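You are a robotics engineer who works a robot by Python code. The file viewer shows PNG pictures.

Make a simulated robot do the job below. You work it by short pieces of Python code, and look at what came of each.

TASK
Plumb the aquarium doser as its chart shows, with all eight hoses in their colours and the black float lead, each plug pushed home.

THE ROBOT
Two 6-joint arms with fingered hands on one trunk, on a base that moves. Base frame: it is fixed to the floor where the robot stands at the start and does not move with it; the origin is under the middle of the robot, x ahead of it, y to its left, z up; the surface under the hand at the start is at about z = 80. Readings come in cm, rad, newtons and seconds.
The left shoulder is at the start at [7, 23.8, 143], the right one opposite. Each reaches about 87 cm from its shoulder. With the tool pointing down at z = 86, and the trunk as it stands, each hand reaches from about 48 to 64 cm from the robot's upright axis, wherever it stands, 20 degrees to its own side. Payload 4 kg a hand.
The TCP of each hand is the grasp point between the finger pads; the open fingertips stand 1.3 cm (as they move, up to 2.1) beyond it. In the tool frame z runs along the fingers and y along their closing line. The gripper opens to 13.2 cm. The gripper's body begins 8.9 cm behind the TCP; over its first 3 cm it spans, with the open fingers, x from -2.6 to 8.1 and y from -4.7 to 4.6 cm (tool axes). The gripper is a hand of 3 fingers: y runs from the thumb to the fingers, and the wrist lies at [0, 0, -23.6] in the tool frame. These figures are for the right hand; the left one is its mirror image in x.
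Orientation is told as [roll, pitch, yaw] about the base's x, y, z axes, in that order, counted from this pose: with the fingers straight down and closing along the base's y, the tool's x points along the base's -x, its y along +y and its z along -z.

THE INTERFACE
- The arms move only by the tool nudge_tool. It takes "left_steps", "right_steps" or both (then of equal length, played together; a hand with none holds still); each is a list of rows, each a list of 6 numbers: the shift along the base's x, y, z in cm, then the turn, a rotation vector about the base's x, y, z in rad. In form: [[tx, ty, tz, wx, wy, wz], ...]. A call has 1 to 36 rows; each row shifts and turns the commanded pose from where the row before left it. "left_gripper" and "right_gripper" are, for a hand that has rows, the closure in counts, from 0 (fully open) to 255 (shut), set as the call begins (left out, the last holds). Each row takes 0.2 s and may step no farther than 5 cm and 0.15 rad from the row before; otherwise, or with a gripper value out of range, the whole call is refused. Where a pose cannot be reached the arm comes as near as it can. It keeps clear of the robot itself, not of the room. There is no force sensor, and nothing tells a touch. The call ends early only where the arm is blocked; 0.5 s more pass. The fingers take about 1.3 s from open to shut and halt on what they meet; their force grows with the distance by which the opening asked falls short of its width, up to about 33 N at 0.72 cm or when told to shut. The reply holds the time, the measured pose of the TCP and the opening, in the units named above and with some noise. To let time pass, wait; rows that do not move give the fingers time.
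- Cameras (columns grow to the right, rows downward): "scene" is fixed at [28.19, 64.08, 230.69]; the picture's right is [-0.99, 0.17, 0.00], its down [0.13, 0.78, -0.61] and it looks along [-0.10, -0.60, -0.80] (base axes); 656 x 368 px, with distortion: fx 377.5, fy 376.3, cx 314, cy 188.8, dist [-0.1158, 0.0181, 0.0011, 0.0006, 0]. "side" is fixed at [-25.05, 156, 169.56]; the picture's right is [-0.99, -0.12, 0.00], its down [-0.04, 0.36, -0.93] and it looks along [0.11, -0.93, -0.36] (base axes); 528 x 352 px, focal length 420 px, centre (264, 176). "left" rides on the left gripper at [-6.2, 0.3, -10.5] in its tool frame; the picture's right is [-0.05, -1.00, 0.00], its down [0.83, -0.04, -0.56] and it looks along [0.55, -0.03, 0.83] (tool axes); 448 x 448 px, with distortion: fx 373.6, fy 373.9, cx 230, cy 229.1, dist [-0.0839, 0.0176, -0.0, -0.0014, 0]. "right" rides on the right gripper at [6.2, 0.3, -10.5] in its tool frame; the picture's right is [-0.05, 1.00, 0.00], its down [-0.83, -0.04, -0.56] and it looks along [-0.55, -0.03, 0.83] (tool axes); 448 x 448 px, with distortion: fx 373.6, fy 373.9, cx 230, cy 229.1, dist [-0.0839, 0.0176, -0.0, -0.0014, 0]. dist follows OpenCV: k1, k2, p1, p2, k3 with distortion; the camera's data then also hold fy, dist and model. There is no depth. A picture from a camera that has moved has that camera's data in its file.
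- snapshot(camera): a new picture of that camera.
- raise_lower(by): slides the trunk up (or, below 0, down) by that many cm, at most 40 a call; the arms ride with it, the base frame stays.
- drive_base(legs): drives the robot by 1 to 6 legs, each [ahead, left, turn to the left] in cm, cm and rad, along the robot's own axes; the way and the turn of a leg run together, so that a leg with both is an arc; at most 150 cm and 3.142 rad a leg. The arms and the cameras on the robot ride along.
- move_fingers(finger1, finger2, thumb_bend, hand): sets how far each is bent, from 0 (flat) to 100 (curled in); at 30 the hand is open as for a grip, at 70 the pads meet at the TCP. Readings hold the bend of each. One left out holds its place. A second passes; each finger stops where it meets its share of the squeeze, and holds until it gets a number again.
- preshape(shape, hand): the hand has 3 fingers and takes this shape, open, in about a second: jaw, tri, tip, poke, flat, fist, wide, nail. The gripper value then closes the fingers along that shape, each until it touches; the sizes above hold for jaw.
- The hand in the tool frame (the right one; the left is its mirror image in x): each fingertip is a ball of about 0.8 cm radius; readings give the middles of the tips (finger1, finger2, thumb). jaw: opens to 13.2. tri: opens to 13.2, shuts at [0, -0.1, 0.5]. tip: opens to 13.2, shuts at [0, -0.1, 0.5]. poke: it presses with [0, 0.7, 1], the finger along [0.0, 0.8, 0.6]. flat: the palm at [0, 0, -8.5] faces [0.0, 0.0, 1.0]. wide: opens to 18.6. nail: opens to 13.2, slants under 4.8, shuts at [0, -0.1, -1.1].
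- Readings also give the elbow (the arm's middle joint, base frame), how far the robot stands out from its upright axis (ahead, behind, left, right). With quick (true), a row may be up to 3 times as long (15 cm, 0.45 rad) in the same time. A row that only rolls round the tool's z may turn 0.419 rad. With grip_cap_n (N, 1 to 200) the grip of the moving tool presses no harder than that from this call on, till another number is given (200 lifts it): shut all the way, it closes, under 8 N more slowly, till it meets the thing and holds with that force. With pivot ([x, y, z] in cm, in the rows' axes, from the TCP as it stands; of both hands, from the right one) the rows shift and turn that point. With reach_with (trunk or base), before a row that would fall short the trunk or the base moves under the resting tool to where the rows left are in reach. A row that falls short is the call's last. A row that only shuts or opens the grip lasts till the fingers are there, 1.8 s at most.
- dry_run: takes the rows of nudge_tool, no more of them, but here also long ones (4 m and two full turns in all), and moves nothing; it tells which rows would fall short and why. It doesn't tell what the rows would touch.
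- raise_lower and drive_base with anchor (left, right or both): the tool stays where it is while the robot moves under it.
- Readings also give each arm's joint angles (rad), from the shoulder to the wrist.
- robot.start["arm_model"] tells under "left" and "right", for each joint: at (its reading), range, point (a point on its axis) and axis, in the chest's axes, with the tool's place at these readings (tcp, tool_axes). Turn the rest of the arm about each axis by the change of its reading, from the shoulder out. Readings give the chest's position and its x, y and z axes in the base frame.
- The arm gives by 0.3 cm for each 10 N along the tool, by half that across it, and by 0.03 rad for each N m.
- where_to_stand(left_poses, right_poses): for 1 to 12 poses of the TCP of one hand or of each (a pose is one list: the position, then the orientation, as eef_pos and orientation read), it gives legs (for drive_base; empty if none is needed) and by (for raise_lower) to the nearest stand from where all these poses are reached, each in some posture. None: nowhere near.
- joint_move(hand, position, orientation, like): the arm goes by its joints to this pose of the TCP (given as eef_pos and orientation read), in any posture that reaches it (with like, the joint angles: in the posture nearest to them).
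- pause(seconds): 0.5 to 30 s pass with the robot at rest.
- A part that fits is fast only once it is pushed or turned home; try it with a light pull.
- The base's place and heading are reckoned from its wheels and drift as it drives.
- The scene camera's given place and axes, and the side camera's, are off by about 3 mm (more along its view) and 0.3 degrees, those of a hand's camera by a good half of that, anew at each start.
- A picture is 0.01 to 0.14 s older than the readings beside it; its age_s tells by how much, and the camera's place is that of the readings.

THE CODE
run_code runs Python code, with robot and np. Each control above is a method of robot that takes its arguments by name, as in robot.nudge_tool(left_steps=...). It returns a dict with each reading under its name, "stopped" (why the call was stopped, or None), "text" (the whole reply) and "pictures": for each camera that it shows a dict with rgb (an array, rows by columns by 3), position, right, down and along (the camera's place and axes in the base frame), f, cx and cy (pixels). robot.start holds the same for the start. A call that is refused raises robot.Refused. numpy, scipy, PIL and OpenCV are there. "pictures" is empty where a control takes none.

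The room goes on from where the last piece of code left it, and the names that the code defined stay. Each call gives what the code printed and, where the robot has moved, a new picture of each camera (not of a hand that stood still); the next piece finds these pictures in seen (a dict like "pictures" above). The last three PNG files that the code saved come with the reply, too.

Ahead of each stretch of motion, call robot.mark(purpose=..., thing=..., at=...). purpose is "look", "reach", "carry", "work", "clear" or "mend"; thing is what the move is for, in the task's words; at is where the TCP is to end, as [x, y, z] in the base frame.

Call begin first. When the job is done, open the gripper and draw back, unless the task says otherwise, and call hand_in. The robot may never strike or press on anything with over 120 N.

Request:
begin()

```text
The code runs in /workdir/runs/start0.
t: 0.0
left_eef_pos: [42.25, 35.62, 112.42]
left_orientation: [0.003, -0.024, -0.006]
left_gripper_width: 13.2
left_shape: jaw
left_bend: [30.0, 30.0, 30.0]
left_fingertips: [[-1.22, 7.41, 0.44], [1.13, 7.43, 0.42], [0.01, -7.46, 0.45]]
left_joint angles: [-0.557, 2.349, 0.0, 2.173, -1.311, 0.654, -0.85]
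left_elbow: [21.3, 46.58, 160.42]
right_eef_pos: [42.34, -45.65, 112.68]
right_orientation: [-0.008, -0.015, 0.001]
right_gripper_width: 13.19
right_shape: jaw
right_bend: [30.0, 30.0, 30.0]
right_fingertips: [[1.22, 7.45, 0.49], [-1.18, 7.39, 0.58], [0.04, -7.57, 0.43]]
right_joint angles: [-0.269, 1.7, 0.0, 1.995, -1.59, 1.248, 2.019]
right_elbow: [11.24, -55.68, 146.16]
trunk travel left (down, up): [-87.5, 6.5]
robot x, y, heading: [0.25, -0.13, -0.002]
stands out: [50.7, 23.4, 54.4, 62.5]
chest position: [2.49, -0.11, 143.07]
chest axes: [[0.9998, 0.0, -0.0181], [0.0, 1.0, 0.0004], [0.0181, -0.0004, 0.9998]]
at 0 s; pictures: scene, right, left, side
```

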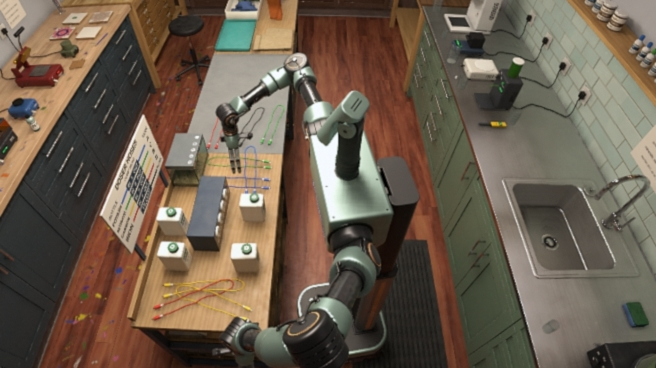

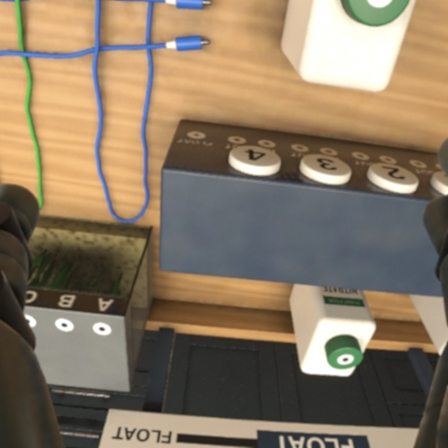

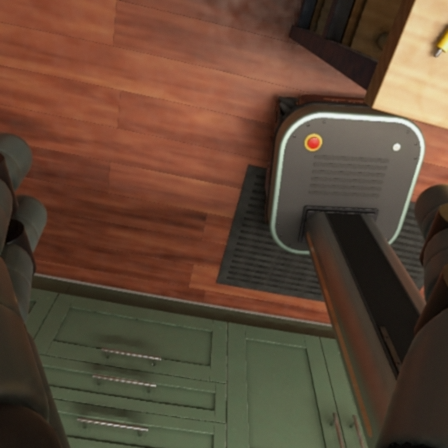

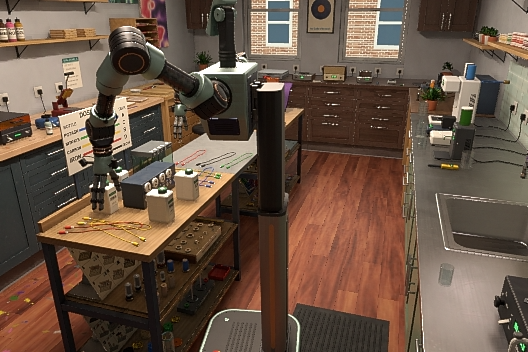

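```python
from PIL import Image
import cv2, os, json
print(robot.start.keys())
P=robot.start['pictures']
for k,v in P.items():
    print(k,{a:(b if a!='rgb' else b.shape) for a,b in v.items()})
print(robot.start['arm_model'])
def save(img,name,box=None,s=3):
    if isinstance(img,dict): img=img['rgb']
    im=Image.fromarray(img)
    if box: im=im.crop(box)
    im=im.resize((int(im.width*s),int(im.height*s)),Image.LANCZOS); im.save(name)
save(P['scene'],'a.png',(90,60,330,360),4)
save(P['side'],'b.png',(30,70,270,280),5)
save(P['right'],'c.png',None,2.5)
```

```text
dict_keys(['stopped', 'text', 't', 'left_eef_pos', 'left_orientation', 'left_gripper_width', 'left_shape', 'left_bend', 'left_fingertips', 'left_joint angles', 'left_elbow', 'right_eef_pos', 'right_orientation', 'right_gripper_width', 'right_shape', 'right_bend', 'right_fingertips', 'right_joint angles', 'right_elbow', 'trunk travel left (down, up)', 'robot x, y, heading', 'stands out', 'chest position', 'chest axes', 'pictures', 'arm_model'])
scene {'position': array([ 28.19,  64.08, 230.69]), 'right': array([-0.986 ,  0.1665,  0.    ]), 'down': array([ 0.1325,  0.7846, -0.6056]), 'along': array([-0.1008, -0.5972, -0.7957]), 'f': 377.5, 'cx': 314.0, 'cy': 188.8, 'fy': 376.3, 'dist': array([-0.1158,  0.0181,  0.0011,  0.0006,  0.    ]), 'model': 'radial', 'age_s': 0.04, 'rgb': (368, 656, 3)}
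right {'position': array([ 36.07, -45.19, 123.1 ]), 'right': array([ 0.0531,  0.9986, -0.0066]), 'down': array([ 0.8231, -0.0399,  0.5665]), 'along': array([ 0.5654, -0.0355, -0.8241]), 'f': 373.6, 'cx': 230.0, 'cy': 229.1, 'fy': 373.9, 'dist': array([-0.0839,  0.0176, -0.    , -0.0014,  0.    ]), 'model': 'radial', 'age_s': 0.019, 'rgb': (448, 448, 3)}
left {'position': array([ 48.27,  35.95, 123.09]), 'right': array([ 0.047 , -0.9989, -0.0014]), 'down': array([-0.8431, -0.0405,  0.5362]), 'along': array([-0.5357, -0.024 , -0.8441]), 'f': 373.6, 'cx': 230.0, 'cy': 229.1, 'fy': 373.9, 'dist': array([-0.0839,  0.0176, -0.    , -0.0014,  0.    ]), 'model': 'radial', 'age_s': 0.023, 'rgb': (448, 448, 3)}
side {'position': array([-25.05, 156.  , 169.56]), 'right': array([-0.9925, -0.1221,  0.    ]), 'down': array([-0.0441,  0.3583, -0.9326]), 'along': array([ 0.1139, -0.9256, -0.361 ]), 'f': 419.7, 'cx': 264.0, 'cy': 176.0, 'age_s': 0.039, 'rgb': (352, 528, 3)}
{'left': {'at': [-0.55746, 2.34886, 0.0, 2.17328, -1.31022, 0.65502, -0.85015], 'range': [[-1.15192, 2.96706], [-0.40143, 2.56563], [0.0, 0.0], [0.03491, 2.51327], [-2.86234, 2.86234], [-2.00713, 2.00713], [-3.00197, 3.00197]], 'point': [[4.41, 16.84, -0.11], [4.41, 23.82, -0.11], [7.88, 30.67, 5.68], [18.53, 46.66, 17.65], [25.95, 44.33, 10.55], [36.73, 35.67, -5.85], [37.07, 35.67, -11.34]], 'axis': [[0.0, -1.0, 0.0004], [0.8581, -0.0002, -0.5135], [0.0, 0.0, 0.0], [-0.3657, 0.7017, -0.6114], [-0.5027, 0.4039, 0.7643], [0.6626, 0.7479, 0.0406], [-0.0604, -0.0007, 0.9982]], 'slides': [False, False, False, False, False, False, False], 'tcp': [38.16, 35.69, -29.44], 'tool_axes': [[-0.9982, 0.0053, -0.0604], [0.0053, 1.0, 0.001], [0.0604, 0.0007, -0.9982]]}, 'right': {'at': [-0.26826, 1.69925, 0.0, 1.99509, -1.58982, 1.24808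, 2.01917], 'range': [[-1.15192, 2.96706], [-0.40143, 2.56563], [0.0, 0.0], [0.03491, 2.51327], [-2.86234, 2.86234], [-2.00713, 2.00713], [-3.00197, 3.00197]], 'point': [[4.41, -16.73, -0.1], [4.41, -23.71, -0.1], [4.71, -33.25, 1.1], [8.32, -55.5, 3.16], [18.39, -54.09, 0.39], [37.05, -45.33, -5.54], [37.32, -45.38, -11.04]], 'axis': [[0.0, -1.0, 0.0004], [-0.9689, 0.0001, 0.2476], [0.0, 0.0, 0.0], [0.2455, 0.1285, 0.9608], [0.8699, 0.4082, -0.2769], [-0.4324, 0.9012, -0.0298], [0.0507, -0.0087, -0.9987]], 'slides': [False, False, False, False, False, False, False], 'tcp': [38.24, -45.53, -29.15], 'tool_axes': [[-0.9987, 0.0002, -0.0507], [0.0006, 1.0, -0.0087], [0.0507, -0.0087, -0.9987]]}}
at 0 s; pictures: a.png, b.png, c.png
```

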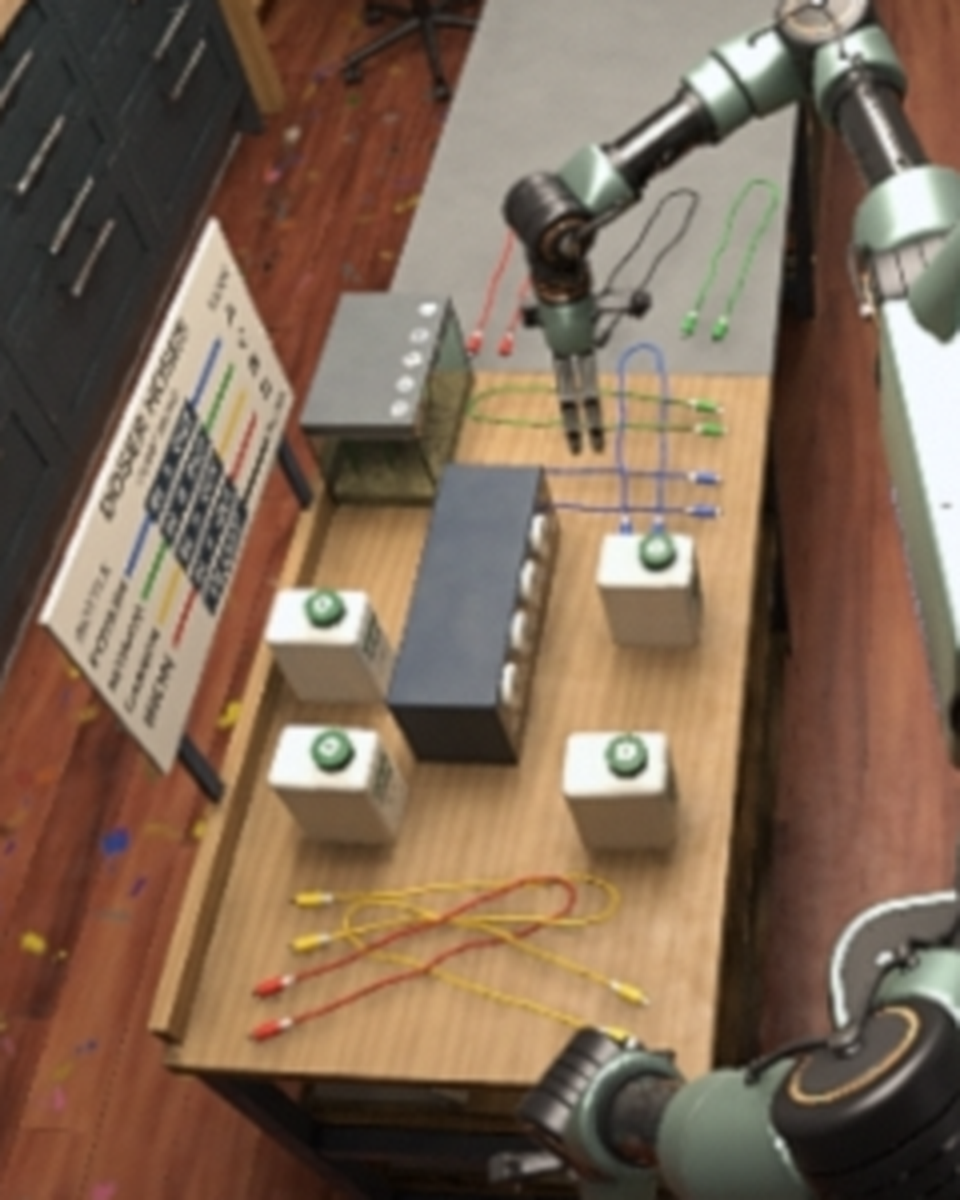

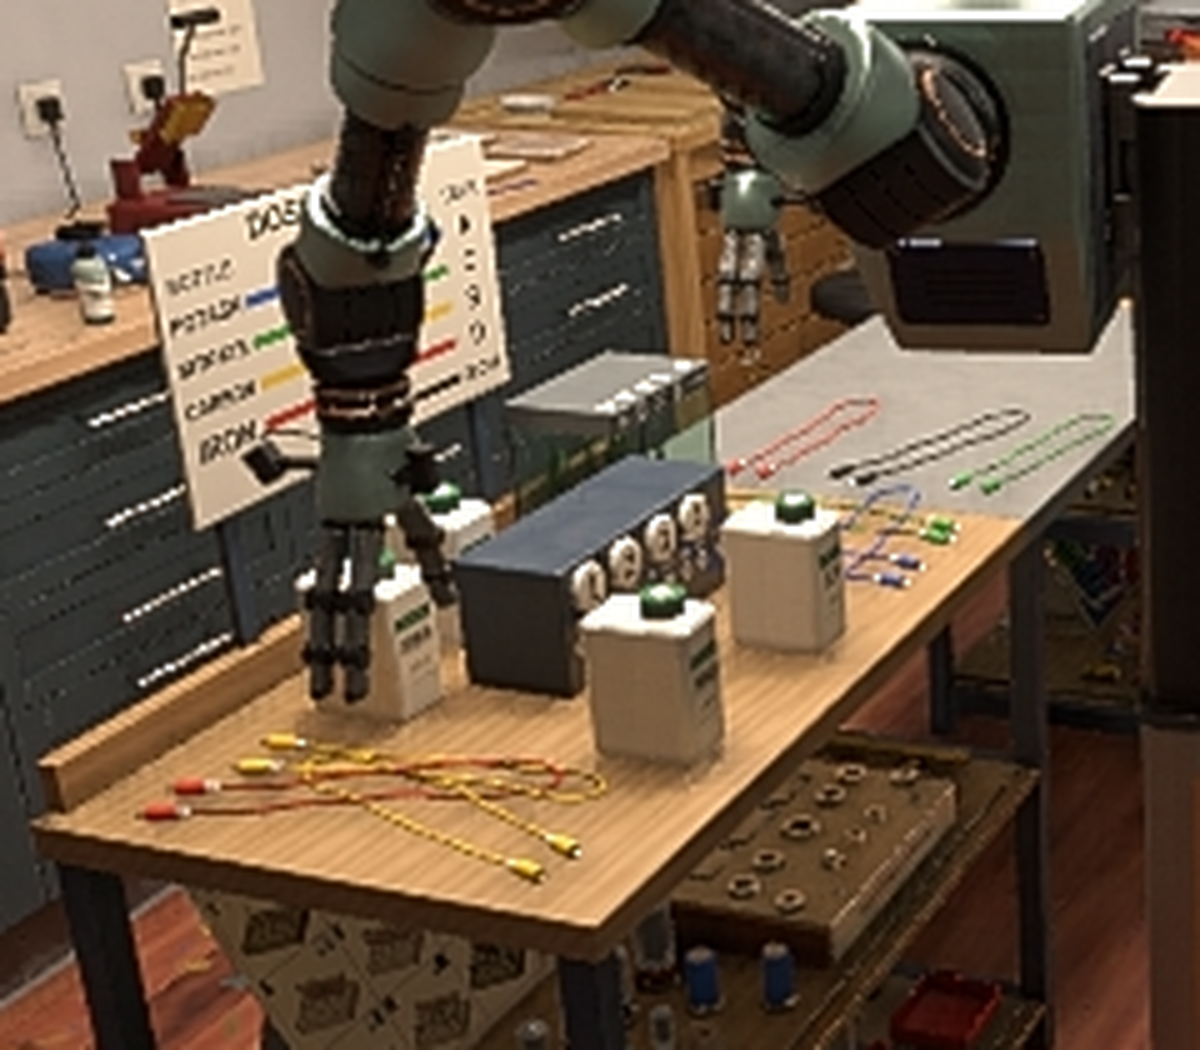

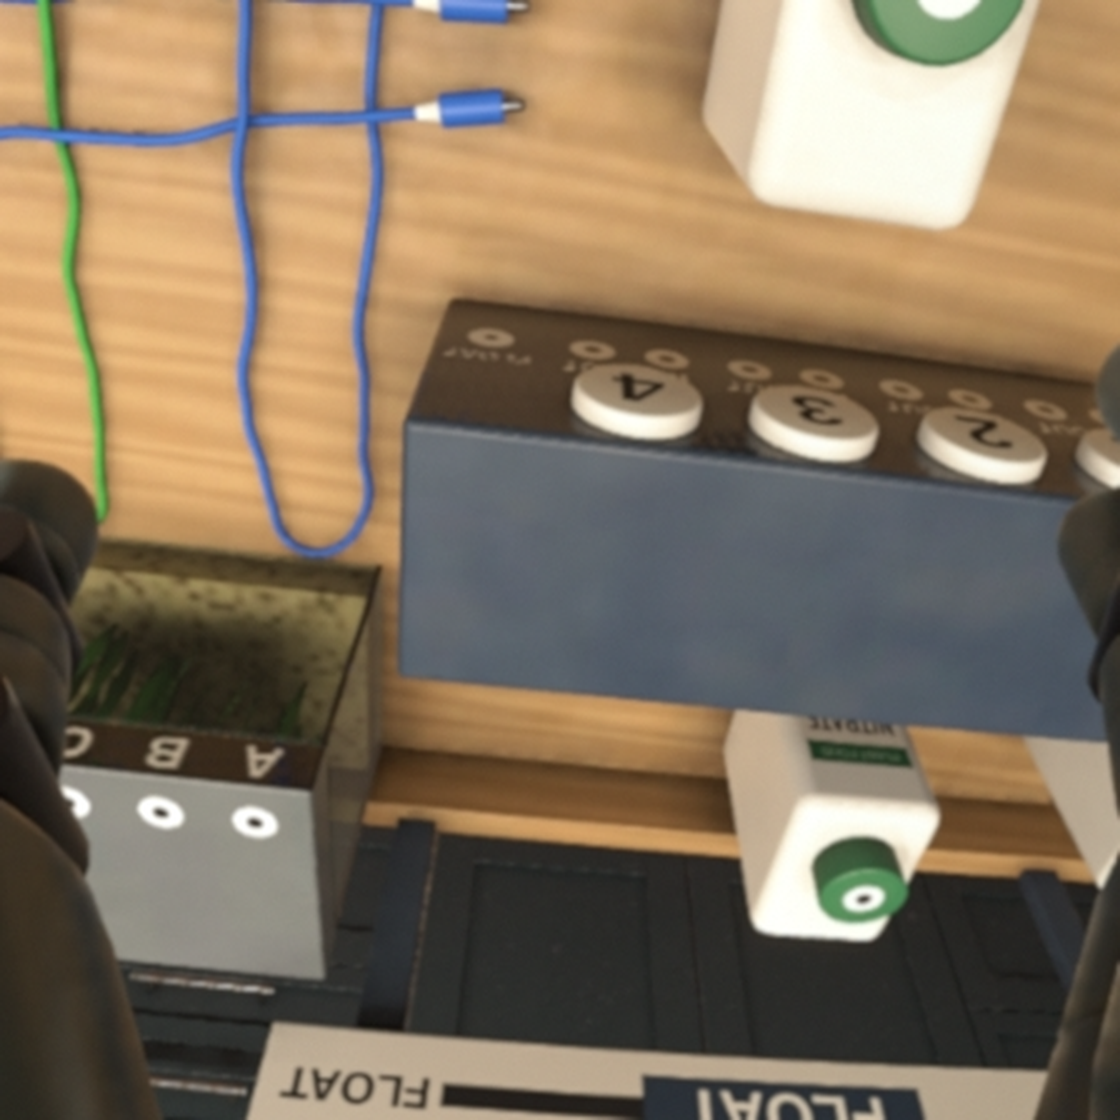

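```python
from scipy.spatial.transform import Rotation as Rot
def snap(cam,n=1):
    acc=None;ps=[]
    for i in range(n):
        r=robot.snapshot(camera=cam); p=r['pictures'][cam]; ps.append(p)
        a=p['rgb'].astype(np.float32); acc=a if acc is None else acc+a
    p=dict(ps[-1]); p['rgb']=np.clip(acc/n+0.5,0,255).astype(np.uint8)
    for k in ['position','right','down','along']:
        p[k]=np.mean([q[k] for q in ps],axis=0)
    p['r']=r
    return p
def Kd(p):
    K=np.array([[p['f'],0,p['cx']],[0,p.get('fy',p['f']),p['cy']],[0,0,1.]])
    return K,np.array(p.get('dist',np.zeros(5)),float)
def camR(p):
    M=np.array([p['right'],p['down'],p['along']],float).T
    U,S,V=np.linalg.svd(M); return U@V
def ray(p,u,v):
    K,d=Kd(p)
    x=cv2.undistortPointsIter(np.array([[[u,v]]],float),K,d,None,None,(3,50,1e-9))[0,0]
    w=camR(p)@np.array([x[0],x[1],1.]); return np.array(p['position'],float),w/np.linalg.norm(w)
def onplane(p,u,v,val,ax=2):
    o,w=ray(p,u,v); return o+w*(val-o[ax])/w[ax]
def proj(p,X):
    K,d=Kd(p); X=np.atleast_2d(np.array(X,float))
    c=(X-p['position'])@camR(p)
    uv,_=cv2.projectPoints(c,np.zeros(3),np.zeros(3),K,d); uv=uv[:,0]
    return uv[0] if len(uv)==1 else uv
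def tri(*obs):
    A=np.zeros((3,3));b=np.zeros(3);R=[]
    for p,u,v in obs:
        o,w=ray(p,u,v);M=np.eye(3)-np.outer(w,w);A+=M;b+=M@o;R.append((o,M))
    X=np.linalg.solve(A,b); return X,[round(float(np.linalg.norm(M@(X-o))),2) for o,M in R]
np.set_printoptions(precision=2,suppress=True,linewidth=150)
S0=snap('scene',12);D0=snap('side',12);R0=snap('right',6)
print(S0['r']['t'])
def rect(p,O,U,V,w,h,s):
    # plane picture: origin O, axes U (right), V (down), size w,h cm, s px/cm
    xs=(np.arange(int(w*s))+.5)/s; ys=(np.arange(int(h*s))+.5)/s
    X=np.array(O,float)+xs[None,:,None]*np.array(U,float)+ys[:,None,None]*np.array(V,float)
    K,d=Kd(p);c=(X-p['position'])@camR(p)
    x=c[...,0]/c[...,2];y=c[...,1]/c[...,2];r2=x*x+y*y;k=1+d[0]*r2+d[1]*r2*r2
    xd=x*k+2*d[2]*x*y+d[3]*(r2+2*x*x);yd=y*k+d[2]*(r2+2*y*y)+2*d[3]*x*y
    u=K[0,0]*xd+K[0,2];v=K[1,1]*yd+K[1,2]
    u[(c[...,2]<=0)|(r2>1.5)]=-10
    return cv2.remap(p['rgb'],u.astype(np.float32),v.astype(np.float32),cv2.INTER_CUBIC)
def topview(p,z,x0,x1,y0,y1,s,name=None,grid=10):
    im=rect(p,[x1,y1,z],[0,-1,0],[-1,0,0],y1-y0,x1-x0,s).copy()
    if grid:
        for x in np.arange(np.ceil(x0/grid)*grid,x1,grid):
            v=int((x1-x)*s); cv2.line(im,(0,v),(8,v),(255,255,255),1); cv2.putText(im,'%g'%x,(10,v+4),0,0.4,(255,255,255),1)
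            for y in np.arange(np.ceil(y0/grid)*grid,y1,grid):
                cv2.drawMarker(im,(int((y1-y)*s),v),(0,255,255),cv2.MARKER_CROSS,5,1)
        for y in np.arange(np.ceil(y0/grid)*grid,y1,grid):
            u=int((y1-y)*s); cv2.line(im,(u,0),(u,8),(255,255,255),1); cv2.putText(im,'%g'%y,(u-10,20),0,0.4,(255,255,255),1)
    if name: Image.fromarray(im).save(name)
    return im
topview(S0,80,20,100,-130,40,9,'a.png')
# chart corners
for s_,d_ in [((90+42/4,60+624/4),(30+143/5,70+231/5)),((90+215/4,60+218/4),(30+478/5,70+137/5)),((90+165/4,60+772/4),(30+196/5,70+530/5)),((90+295/4,60+402/4),(30+510/5,70+388/5))]:
    print(tri((S0,s_[0]-.5,s_[1]-.5),(D0,d_[0]-.5,d_[1]-.5)))
```

```text
Traceback (most recent call last):
  File "code2", line 37, in <module>
    print(S0['r']['t'])
          ~~~~~~~^^^^^
KeyError: 't'
at 0 s; pictures: none, as the robot has not moved
```

```python
print(S0['r'].keys(), S0['r']['text'])
def rect(p,O,U,V,w,h,s):
    xs=(np.arange(int(w*s))+.5)/s; ys=(np.arange(int(h*s))+.5)/s
    X=np.array(O,float)+xs[None,:,None]*np.array(U,float)+ys[:,None,None]*np.array(V,float)
    K,d=Kd(p);c=(X-p['position'])@camR(p)
    x=c[...,0]/c[...,2];y=c[...,1]/c[...,2];r2=x*x+y*y;k=1+d[0]*r2+d[1]*r2*r2
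    xd=x*k+2*d[2]*x*y+d[3]*(r2+2*x*x);yd=y*k+d[2]*(r2+2*y*y)+2*d[3]*x*y
    u=K[0,0]*xd+K[0,2];v=K[1,1]*yd+K[1,2]
    u[(c[...,2]<=0)|(r2>1.5)]=-10
    return cv2.remap(p['rgb'],u.astype(np.float32),v.astype(np.float32),cv2.INTER_CUBIC)
def topview(p,z,x0,x1,y0,y1,s,name=None,grid=10):
    im=rect(p,[x1,y1,z],[0,-1,0],[-1,0,0],y1-y0,x1-x0,s).copy()
    if grid:
        for x in np.arange(np.ceil(x0/grid)*grid,x1,grid):
            v=int((x1-x)*s); cv2.line(im,(0,v),(8,v),(255,255,255),1); cv2.putText(im,'%g'%x,(10,v+4),0,0.4,(255,255,255),1)
            for y in np.arange(np.ceil(y0/grid)*grid,y1,grid):
                cv2.drawMarker(im,(int((y1-y)*s),v),(0,255,255),cv2.MARKER_CROSS,5,1)
        for y in np.arange(np.ceil(y0/grid)*grid,y1,grid):
            u=int((y1-y)*s); cv2.line(im,(u,0),(u,8),(255,255,255),1); cv2.putText(im,'%g'%y,(u-10,20),0,0.4,(255,255,255),1)
    if name: Image.fromarray(im).save(name)
    return im
topview(S0,80,20,100,-130,40,9,'a.png')
for s_,d_ in [((90+42/4,60+624/4),(30+143/5,70+231/5)),((90+215/4,60+218/4),(30+478/5,70+137/5)),((90+165/4,60+772/4),(30+196/5,70+530/5)),((90+295/4,60+402/4),(30+510/5,70+388/5))]:
    print(tri((S0,s_[0]-.5,s_[1]-.5),(D0,d_[0]-.5,d_[1]-.5)))
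```

```text
dict_keys(['stopped', 'text', 'taken', 'pictures']) taken
(array([ 88.27, -14.55, 127.33]), [0.35, 0.35])
(array([ 79.74, -65.62, 126.48]), [0.04, 0.04])
(array([ 89.13, -15.89,  98.35]), [0.26, 0.26])
(array([ 79.75, -65.46,  97.41]), [0.26, 0.26])
at 0 s; pictures: a.png
```

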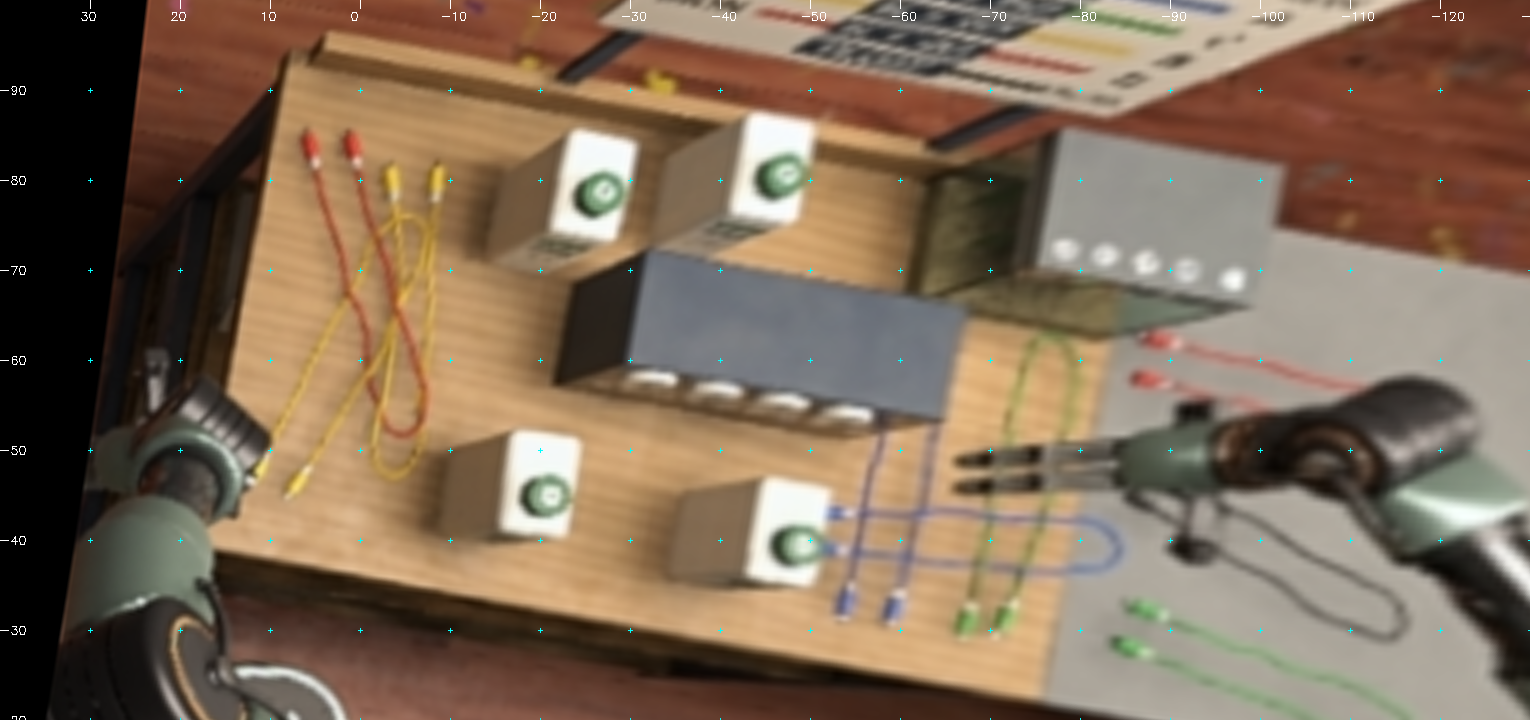

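```python
O=np.array([88.6,-14.6,127.3]);U=np.array([79.75,-65.55,0])-[88.6,-15,0];U/=np.linalg.norm(U)
a=rect(S0,O-U*2+[0,0,2],U,[0,0,-1],56,34,16);b=rect(D0,O-U*2+[0,0,2],U,[0,0,-1],56,34,16)
Image.fromarray(np.vstack([a,b])).save('a.png')
topview(R0,80,25,95,-80,-15,14,'b.png')
save(D0,'c.png',(80,150,230,235),8)
```

```text
at 0 s; pictures: a.png, b.png, c.png
```

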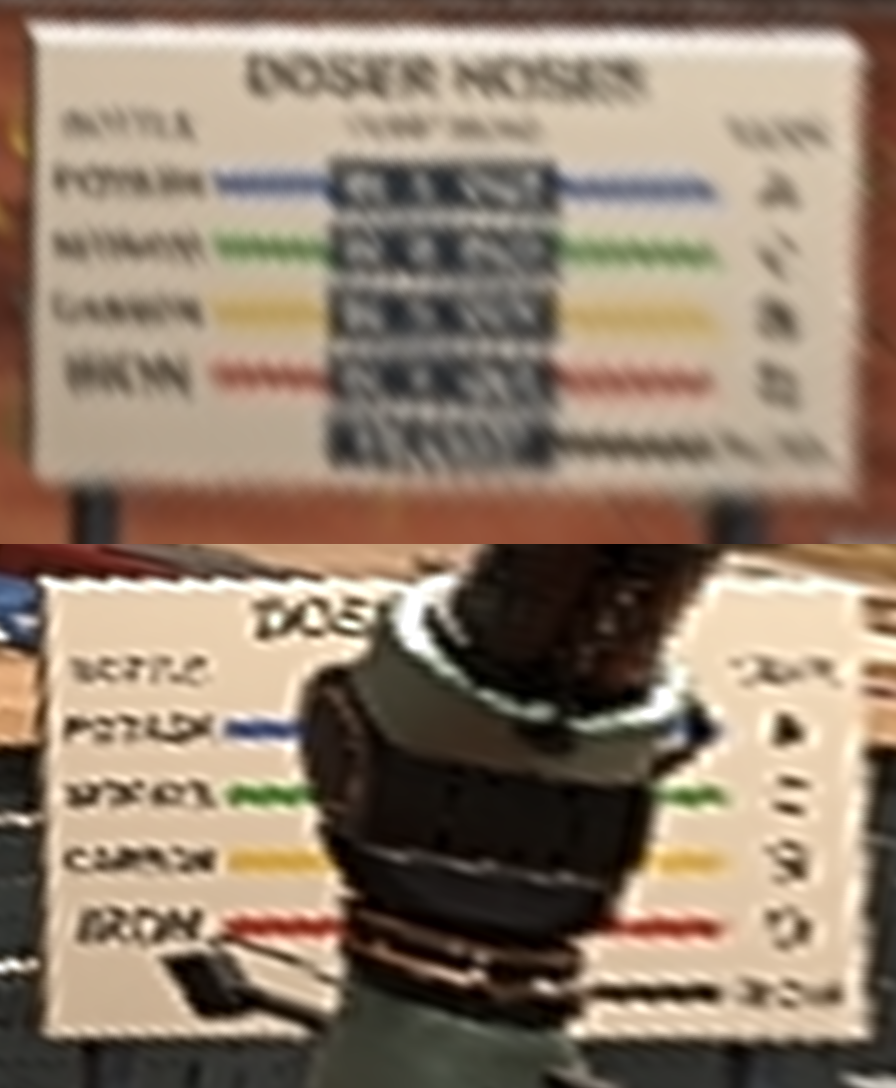

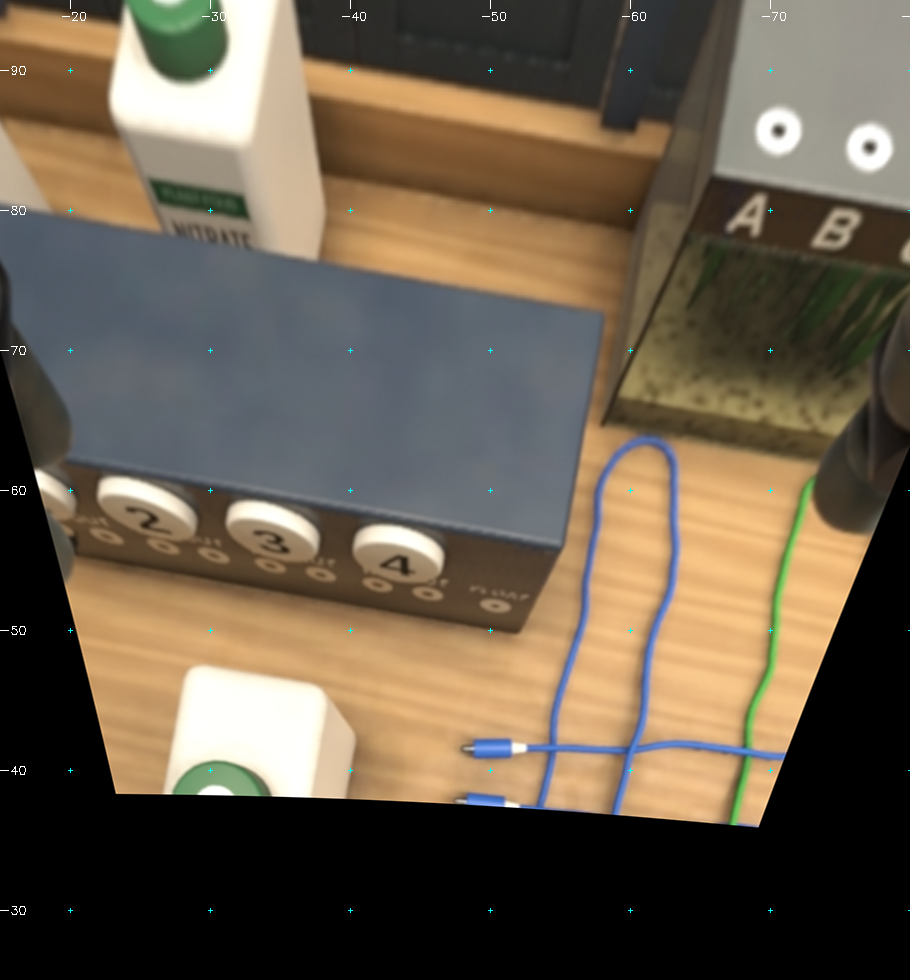

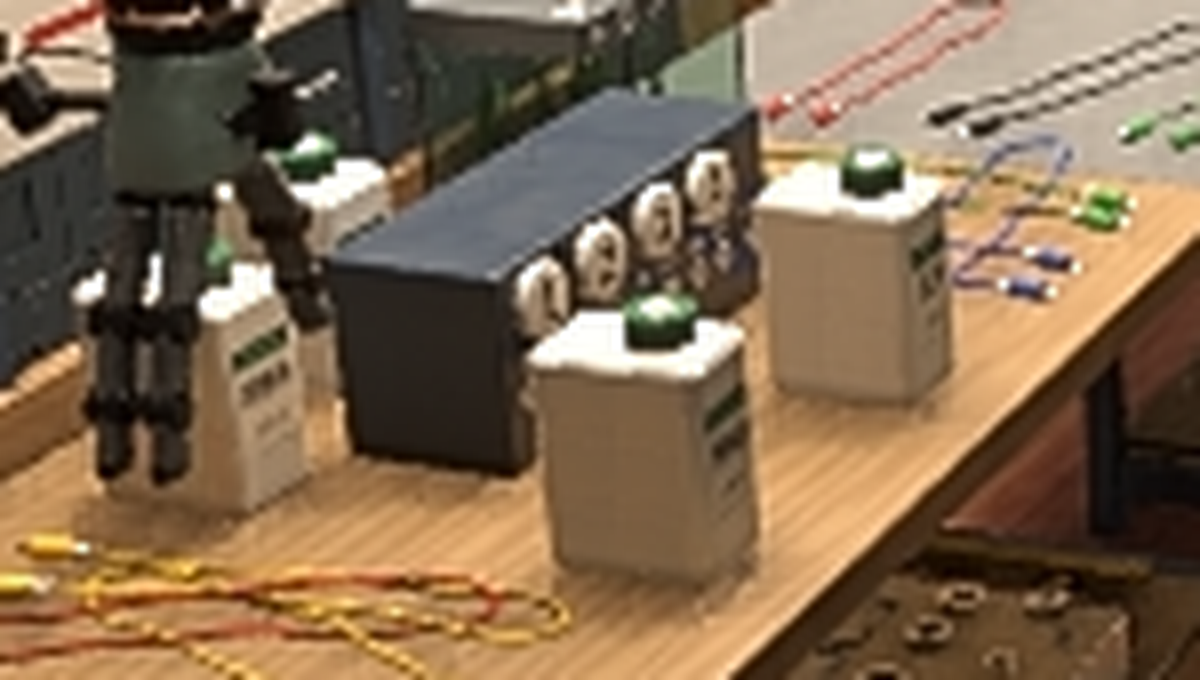

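```python
def zoom(p,box,s,name,marks=None,step=10):
    img=p['rgb'] if isinstance(p,dict) else p
    x0,y0,x1,y1=box
    M=np.array([[s,0,-x0*s],[0,s,-y0*s]],float)
    im=cv2.warpAffine(img,M,(int((x1-x0)*s),int((y1-y0)*s)),flags=cv2.INTER_CUBIC)
    for x in range(int(np.ceil(x0/step))*step,int(x1),step):
        u=int((x-x0)*s);cv2.line(im,(u,0),(u,6),(255,255,0),1);cv2.putText(im,str(x),(u-10,18),0,0.35,(255,255,0),1)
    for y in range(int(np.ceil(y0/step))*step,int(y1),step):
        v=int((y-y0)*s);cv2.line(im,(0,v),(6,v),(255,255,0),1);cv2.putText(im,str(y),(8,v+4),0,0.35,(255,255,0),1)
    if marks is not None:
        for m in np.atleast_2d(marks):
            cv2.drawMarker(im,(int(round((m[0]-x0)*s)),int(round((m[1]-y0)*s))),(255,0,255),cv2.MARKER_CROSS,9,1)
    if name: Image.fromarray(im).save(name)
    return im
zoom(S0,(150,120,290,280),7,'a.png')
zoom(R0,(150,100,448,220),5,'b.png')
zoom(D0,(110,130,230,230),10,'c.png')
```

```text
at 0 s; pictures: a.png, b.png, c.png
```

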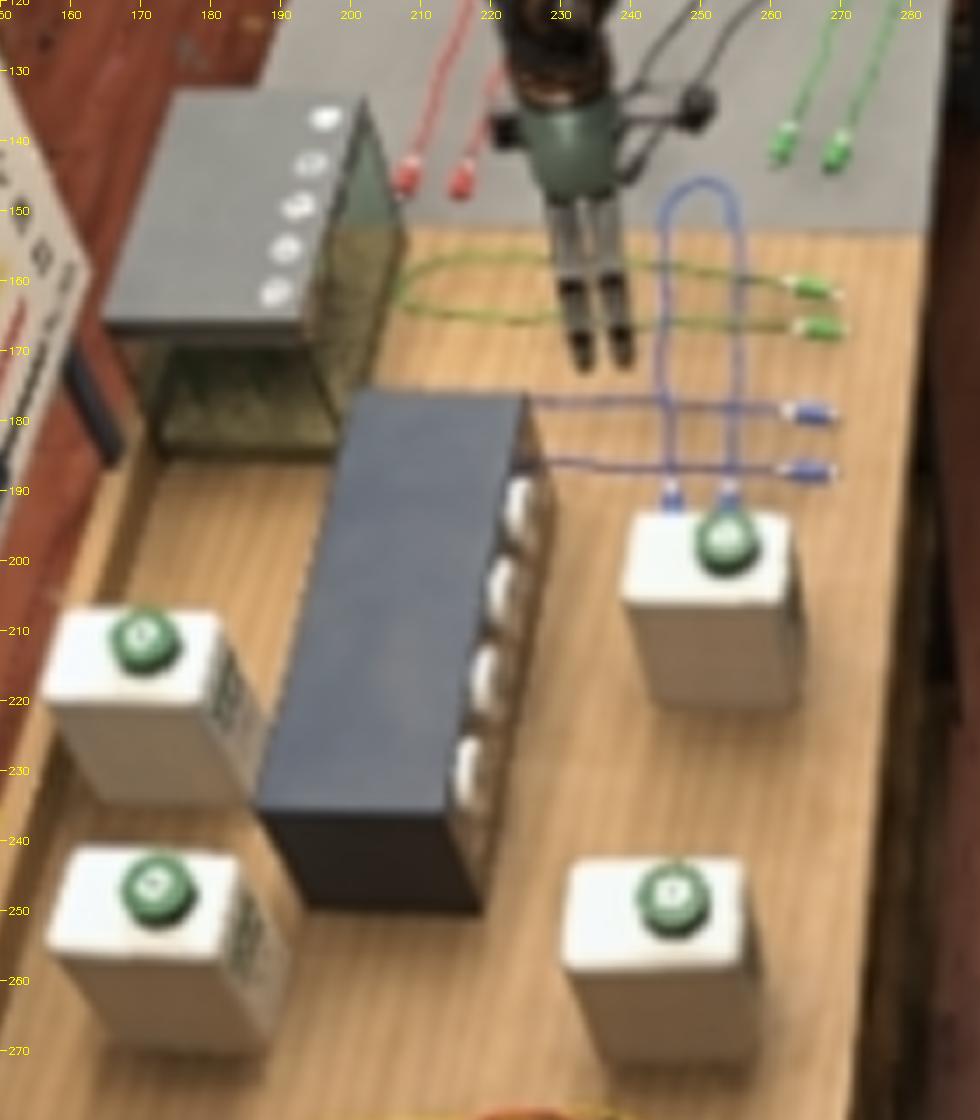

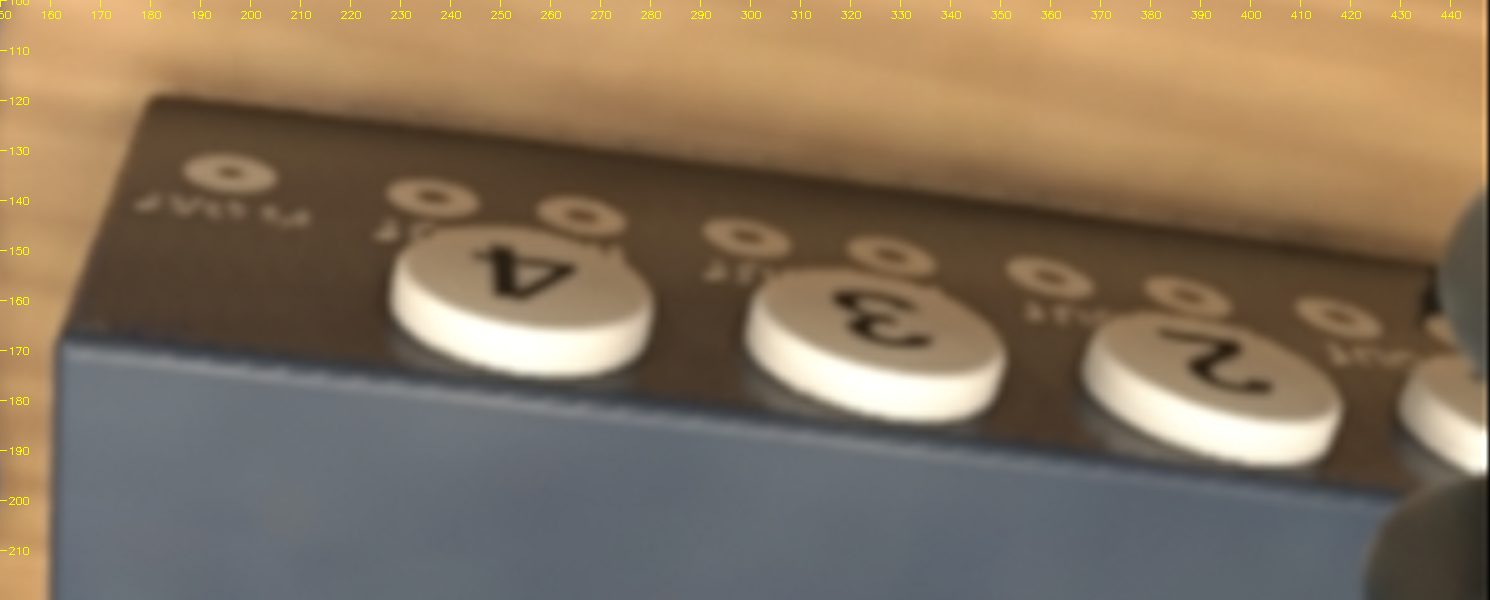

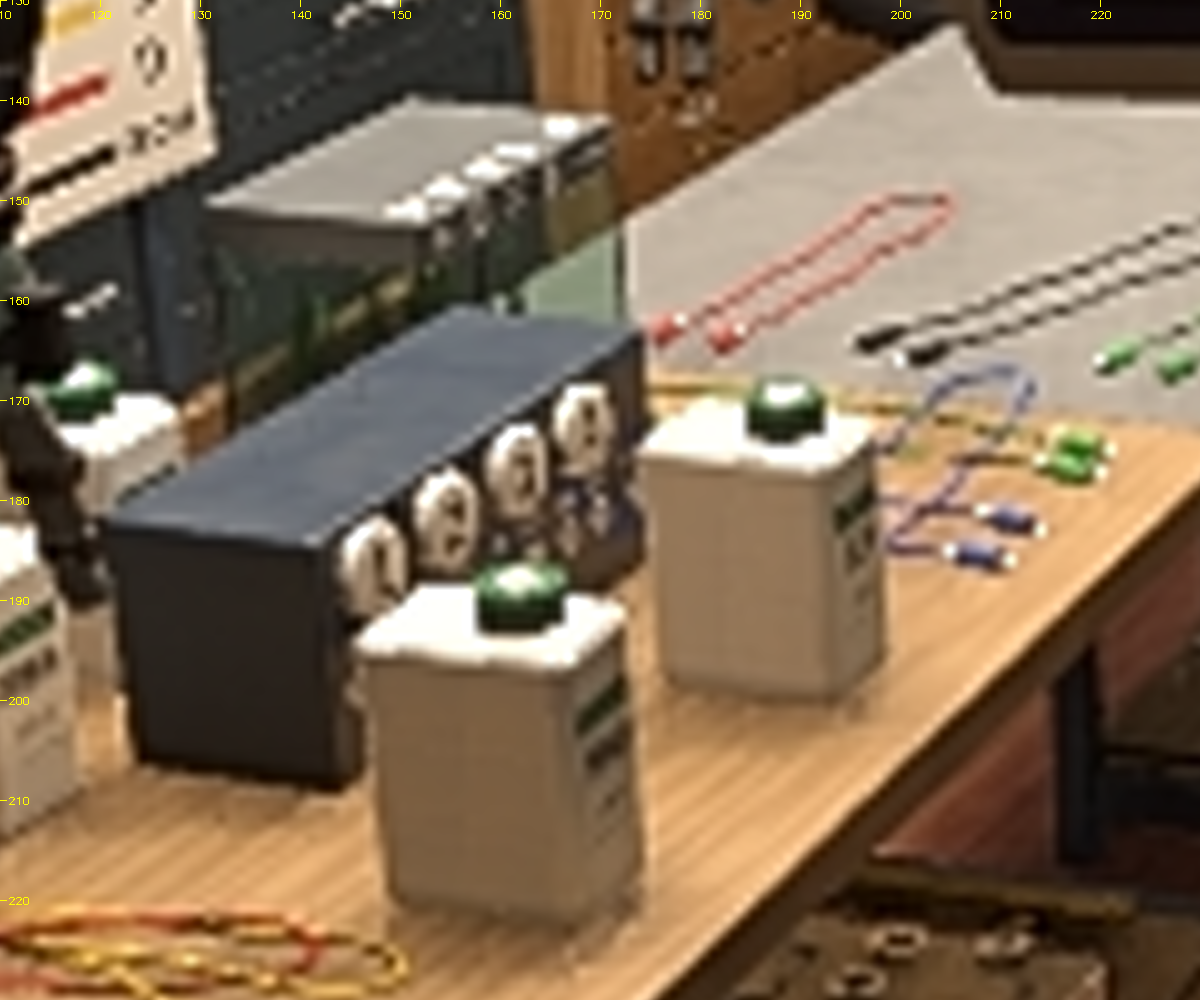

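```python
pts={
'doser FRT':[(S0,225.2,176.5),(R0,162,168.5),(D0,174.3,163.3)],
'doser BRT':[(S0,201,176),(R0,160,269.5),(D0,156,160.7)],
'doser FLT':[(S0,213.6,235.8),(D0,141.7,184.7)],
'doser BLT':[(S0,186.5,235.8),(D0,120.4,182.3)],
'doser FLB':[(S0,218.7,250.6),(D0,143.5,209)],
'doser BLB':[(S0,194,250),(D0,123.5,206.3)],
'blue plug a':[(S0,246,191.7),(R0,188.5,43)],
'blue plug c':[(S0,266,187.2),(D0,207.7,185.3)],
'blue plug d':[(S0,266,179),(D0,210.8,181.8)],
'green r1':[(S0,261.5,141.5),(D0,221.7,165.5)],
'red r1':[(S0,208,146),(D0,176.3,163.3)],
'tankA':[(S0,189.3,162),(R0,101.5,328.4),(D0,150.6,151)],
'tankB':[(S0,190.8,155.6),(R0,64,324.5),(D0,154.6,149)],
'tankC':[(S0,192.6,149.6),(D0,158.3,147)],
'tankD':[(S0,194.4,143.2),(D0,161.7,145)],
'tankF':[(S0,196.4,136.8),(D0,166,142.7)],
'capBR':[(S0,170.3,210.8),(R0,345,359.3),(D0,118.3,167.5)],
'capFR':[(S0,253.6,196.5),(D0,188.4,169.2)],
'capFL':[(S0,246,247.4),(D0,162,187.8)],
'tank FLT':[(S0,192.6,165.6),(R0,123.5,316.3)],
}
ang=-0.167
EA=np.array([np.cos(ang),np.sin(ang),0]);EL=np.array([-np.sin(ang),np.cos(ang),0]);EZ=np.array([0,0,1.])
RB=np.array([EA,EL,EZ]).T
def B(X): return np.array(X)@RB
def W(b): return np.array(b,float)@RB.T
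for k,o in pts.items():
    X,e=tri(*o);print(k,X,e,'bench',B(X))
```

```text
doser FRT [ 50.21 -52.47  93.46] [0.81, 0.58, 0.31] bench [ 58.23 -43.4   93.46]
doser BRT [ 61.52 -54.53  93.7 ] [0.88, 0.63, 0.47] bench [ 69.73 -43.54  93.7 ]
doser FLT [ 56.47 -22.    92.75] [0.37, 0.37] bench [ 59.34 -12.31  92.75]
doser BLT [ 68.09 -23.88  92.68] [0.37, 0.37] bench [ 71.11 -12.23  92.68]
doser FLB [ 56.93 -21.87  79.85] [0.39, 0.39] bench [ 59.77 -12.11  79.85]
doser BLB [ 68.22 -24.04  79.67] [0.37, 0.37] bench [ 71.27 -12.37  79.67]
blue plug a [ 41.82 -49.76  83.89] [0.77, 0.77] bench [ 49.51 -42.11  83.89]
blue plug c [ 32.51 -53.72  80.63] [0.3, 0.3] bench [ 40.99 -47.57  80.63]
blue plug d [ 32.04 -59.02  80.63] [0.3, 0.3] bench [ 41.4  -52.87  80.63]
green r1 [ 31.96 -86.38  80.61] [0.51, 0.51] bench [ 45.87 -79.86  80.61]
red r1 [ 61.91 -88.53  80.11] [0.35, 0.35] bench [ 75.77 -77.01  80.11]
tankA [ 66.77 -61.36  96.92] [0.73, 0.66, 0.31] bench [ 76.04 -49.41  96.92]
tankB [ 66.15 -65.52  96.82] [0.8, 0.71, 0.45] bench [ 76.12 -53.62  96.82]
tankC [ 65.91 -71.1   96.23] [0.34, 0.34] bench [ 76.81 -59.15  96.23]
tankD [ 65.26 -75.39  96.21] [0.22, 0.22] bench [ 76.89 -63.49  96.21]
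tankF [ 64.24 -79.76  96.35] [0.34, 0.34] bench [ 76.61 -67.97  96.35]
capBR [ 73.78 -34.38  96.62] [1.05, 0.63, 0.62] bench [ 78.47 -21.64  96.62]
capFR [ 37.86 -37.63  95.76] [0.43, 0.43] bench [ 43.59 -30.82  95.76]
capFL [ 42.76 -12.58  95.73] [0.44, 0.44] bench [44.26 -5.3  95.73]
tank FLT [ 65.23 -58.59  96.91] [0.79, 0.79] bench [ 74.06 -46.94  96.91]
at 0 s; pictures: none, as the robot has not moved
```

```python
def onB(p,u,v,val,ax):
    o,w=ray(p,u,v);o=B(o);w=B(w);return o+w*(val-o[ax])/w[ax]
for zt in (80,80.5):
    e1=onB(R0,180.5,119,zt,2);e2=onB(R0,430,152.6,zt,2);print('bottom edge',e1,e2)
af=(onB(R0,180.5,119,80,2)[0]+onB(R0,430,152.6,80,2)[0])/2
print('top corner',onB(R0,162,168,af,0),onB(R0,425,198,af,0))
socks=[(196,134.6),(236.5,139.3),(266,143.3),(299.4,147.3),(328,151.3),(359.6,155.4),(387.4,159.2),(417.6,163.5)]
for s in socks: print(onB(R0,*s,af,0))
print('ring',onB(R0,186.7,133.5,af,0),onB(R0,205.3,135.6,af,0))
for h in (0.8,1.0,1.2,1.4):
    print(h,'head4 L/R',onB(R0,228.3,156,af-h,0),onB(R0,280,159,af-h,0),'bottom/top',onB(R0,252,145.2,af-h,0),onB(R0,256,165.7,af-h,0),'base top',onB(R0,256,175.3,af,0))
im=rect(R0,W([af,-12,94]),-EL,-EZ,34,15,35);Image.fromarray(im).save('a.png')
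c=onplane(R0,188.5,43,80.65)
im=rect(R0,c+[3,4,0],[0,-1,0],[-1,0,0],10,6,100);Image.fromarray(im).save('b.png')
zoom(D0,(80,150,130,220),14,'c.png')
```

```text
bottom edge [ 57.67 -43.02  80.  ] [ 58.02 -11.87  80.  ]
bottom edge [ 57.5  -42.97  80.5 ] [ 57.85 -12.18  80.5 ]
top corner [ 57.85 -43.11  93.04] [ 57.85 -18.68  93.21]
[ 57.85 -40.85  84.04]
[ 57.85 -36.42  84.11]
[ 57.85 -33.17  84.3 ]
[ 57.85 -29.44  84.32]
[ 57.85 -26.22  84.48]
[ 57.85 -22.58  84.53]
[ 57.85 -19.32  84.61]
[ 57.85 -15.71  84.72]
ring [ 57.85 -41.87  84.02] [ 57.85 -39.84  84.04]
0.8 head4 L/R [ 57.05 -37.34  90.73] [ 57.05 -32.39  90.07] bottom/top [ 57.05 -34.97  87.37] [ 57.05 -34.81  92.2 ] base top [ 57.85 -34.71  92.51]
1.0 head4 L/R [ 56.85 -37.36  91.19] [ 56.85 -32.47  90.54] bottom/top [ 56.85 -35.02  87.88] [ 56.85 -34.87  92.65] base top [ 57.85 -34.71  92.51]
1.2 head4 L/R [ 56.65 -37.38  91.65] [ 56.65 -32.56  91.02] bottom/top [ 56.65 -35.07  88.39] [ 56.65 -34.92  93.09] base top [ 57.85 -34.71  92.51]
1.4 head4 L/R [ 56.45 -37.39  92.12] [ 56.45 -32.65  91.49] bottom/top [ 56.45 -35.12  88.9 ] [ 56.45 -34.98  93.53] base top [ 57.85 -34.71  92.51]
at 0 s; pictures: a.png, b.png, c.png
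```

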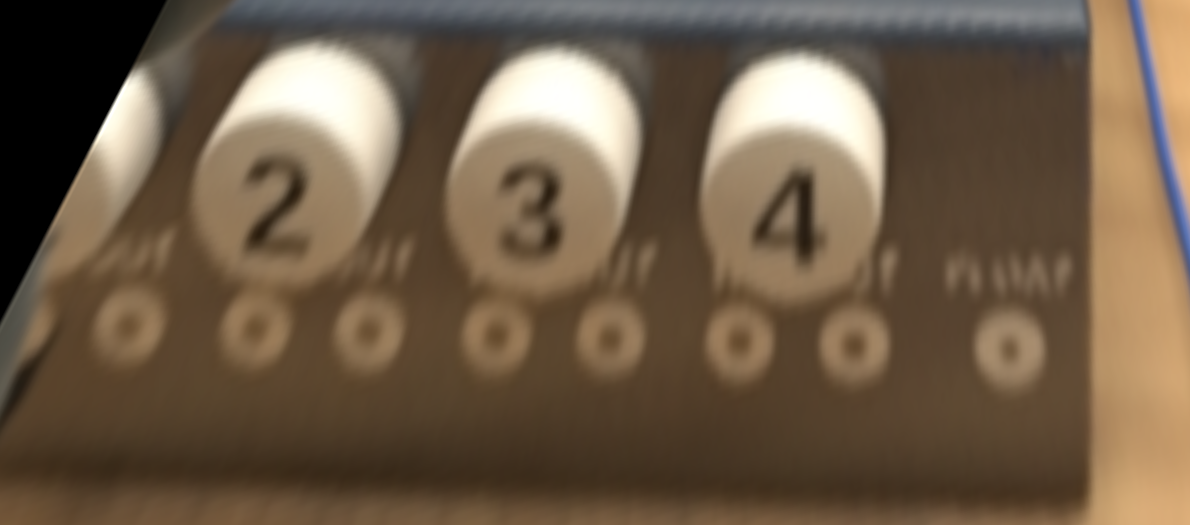

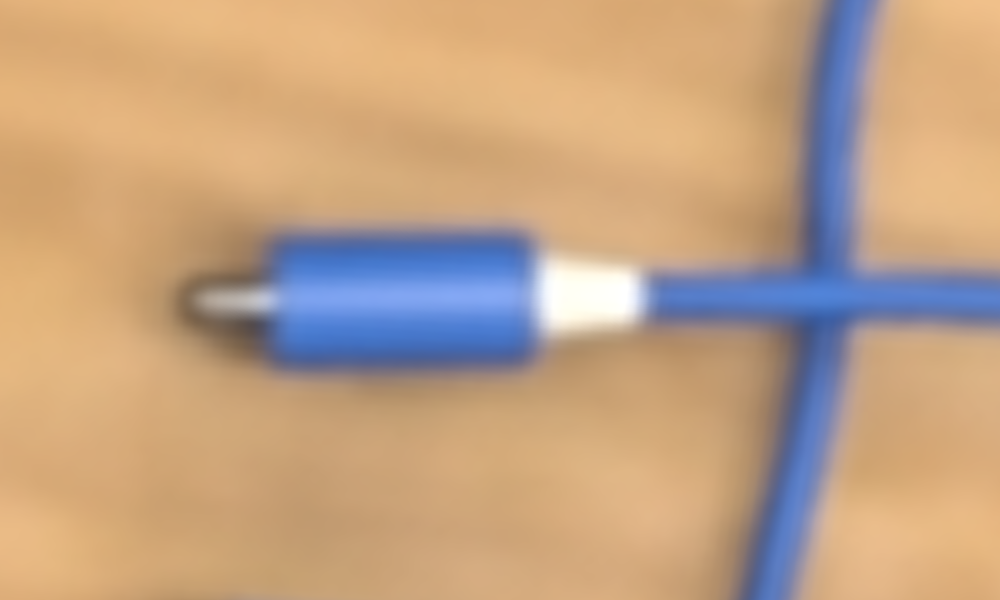

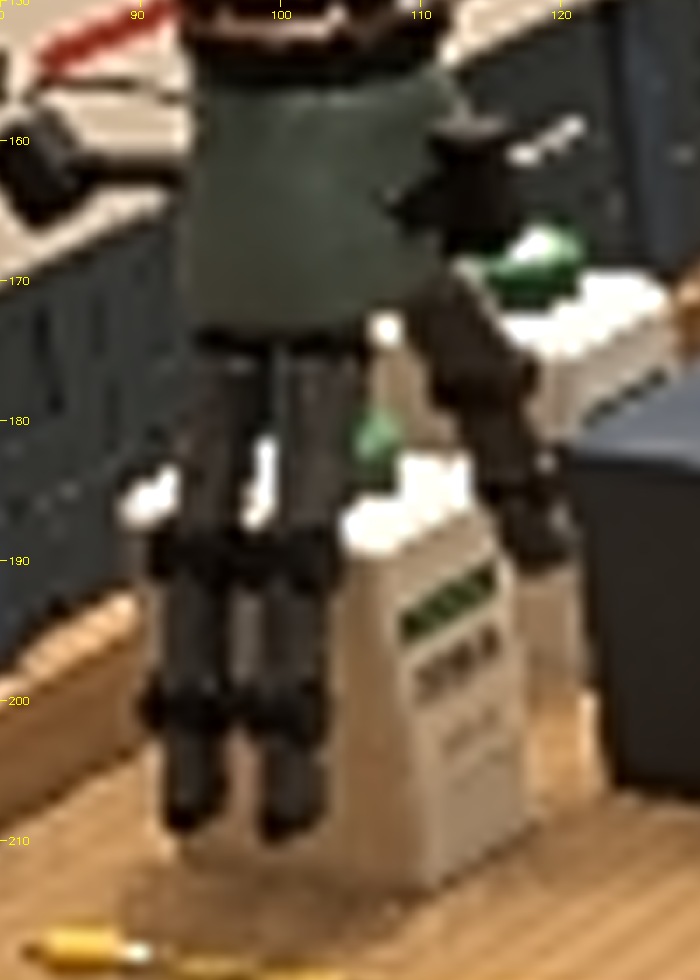

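```python
st=robot.start
R00=np.diag([-1.,1,-1])
def ori2R(o): return Rot.from_euler('xyz',o).as_matrix()@R00
def R2ori(R): return Rot.from_matrix(R@R00).as_euler('xyz')
def pose(r,h): return np.array(r[h+'_eef_pos'],float),ori2R(r[h+'_orientation'])
mk={}
for h in ('left','right'):
    p,R=pose(st,h); tips=p+np.array(st[h+'_fingertips'])@R.T; mk[h]=np.vstack([tips,st[h+'_elbow']])
    c=st['pictures'][h]; print(h,'cam in tool',R.T@(c['position']-p),R.T@c['along'],R.T@c['right'])
a=zoom(S0,(210,110,260,185),10,None,proj(S0,mk['right']))
b=zoom(D0,(160,85,210,160),10,None,proj(D0,mk['right']))
c=zoom(D0,(80,145,130,220),10,None,proj(D0,mk['left']))
Image.fromarray(np.hstack([a,b,c])).save('a.png')
zoom(D0,(180,280,330,352),6,'b.png')
print(onplane(S0,296,310,20),onplane(S0,300,290,20))
```

```text
left cam in tool [ -6.27   0.4  -10.52] [ 0.56 -0.03  0.83] [-0.05 -1.   -0.  ]
right cam in tool [  6.11   0.38 -10.52] [-0.55 -0.03  0.83] [-0.05  1.   -0.  ]
[ 26.06 -10.1   20.  ] [ 22.04 -21.69  20.  ]
at 0 s; pictures: a.png, b.png
```

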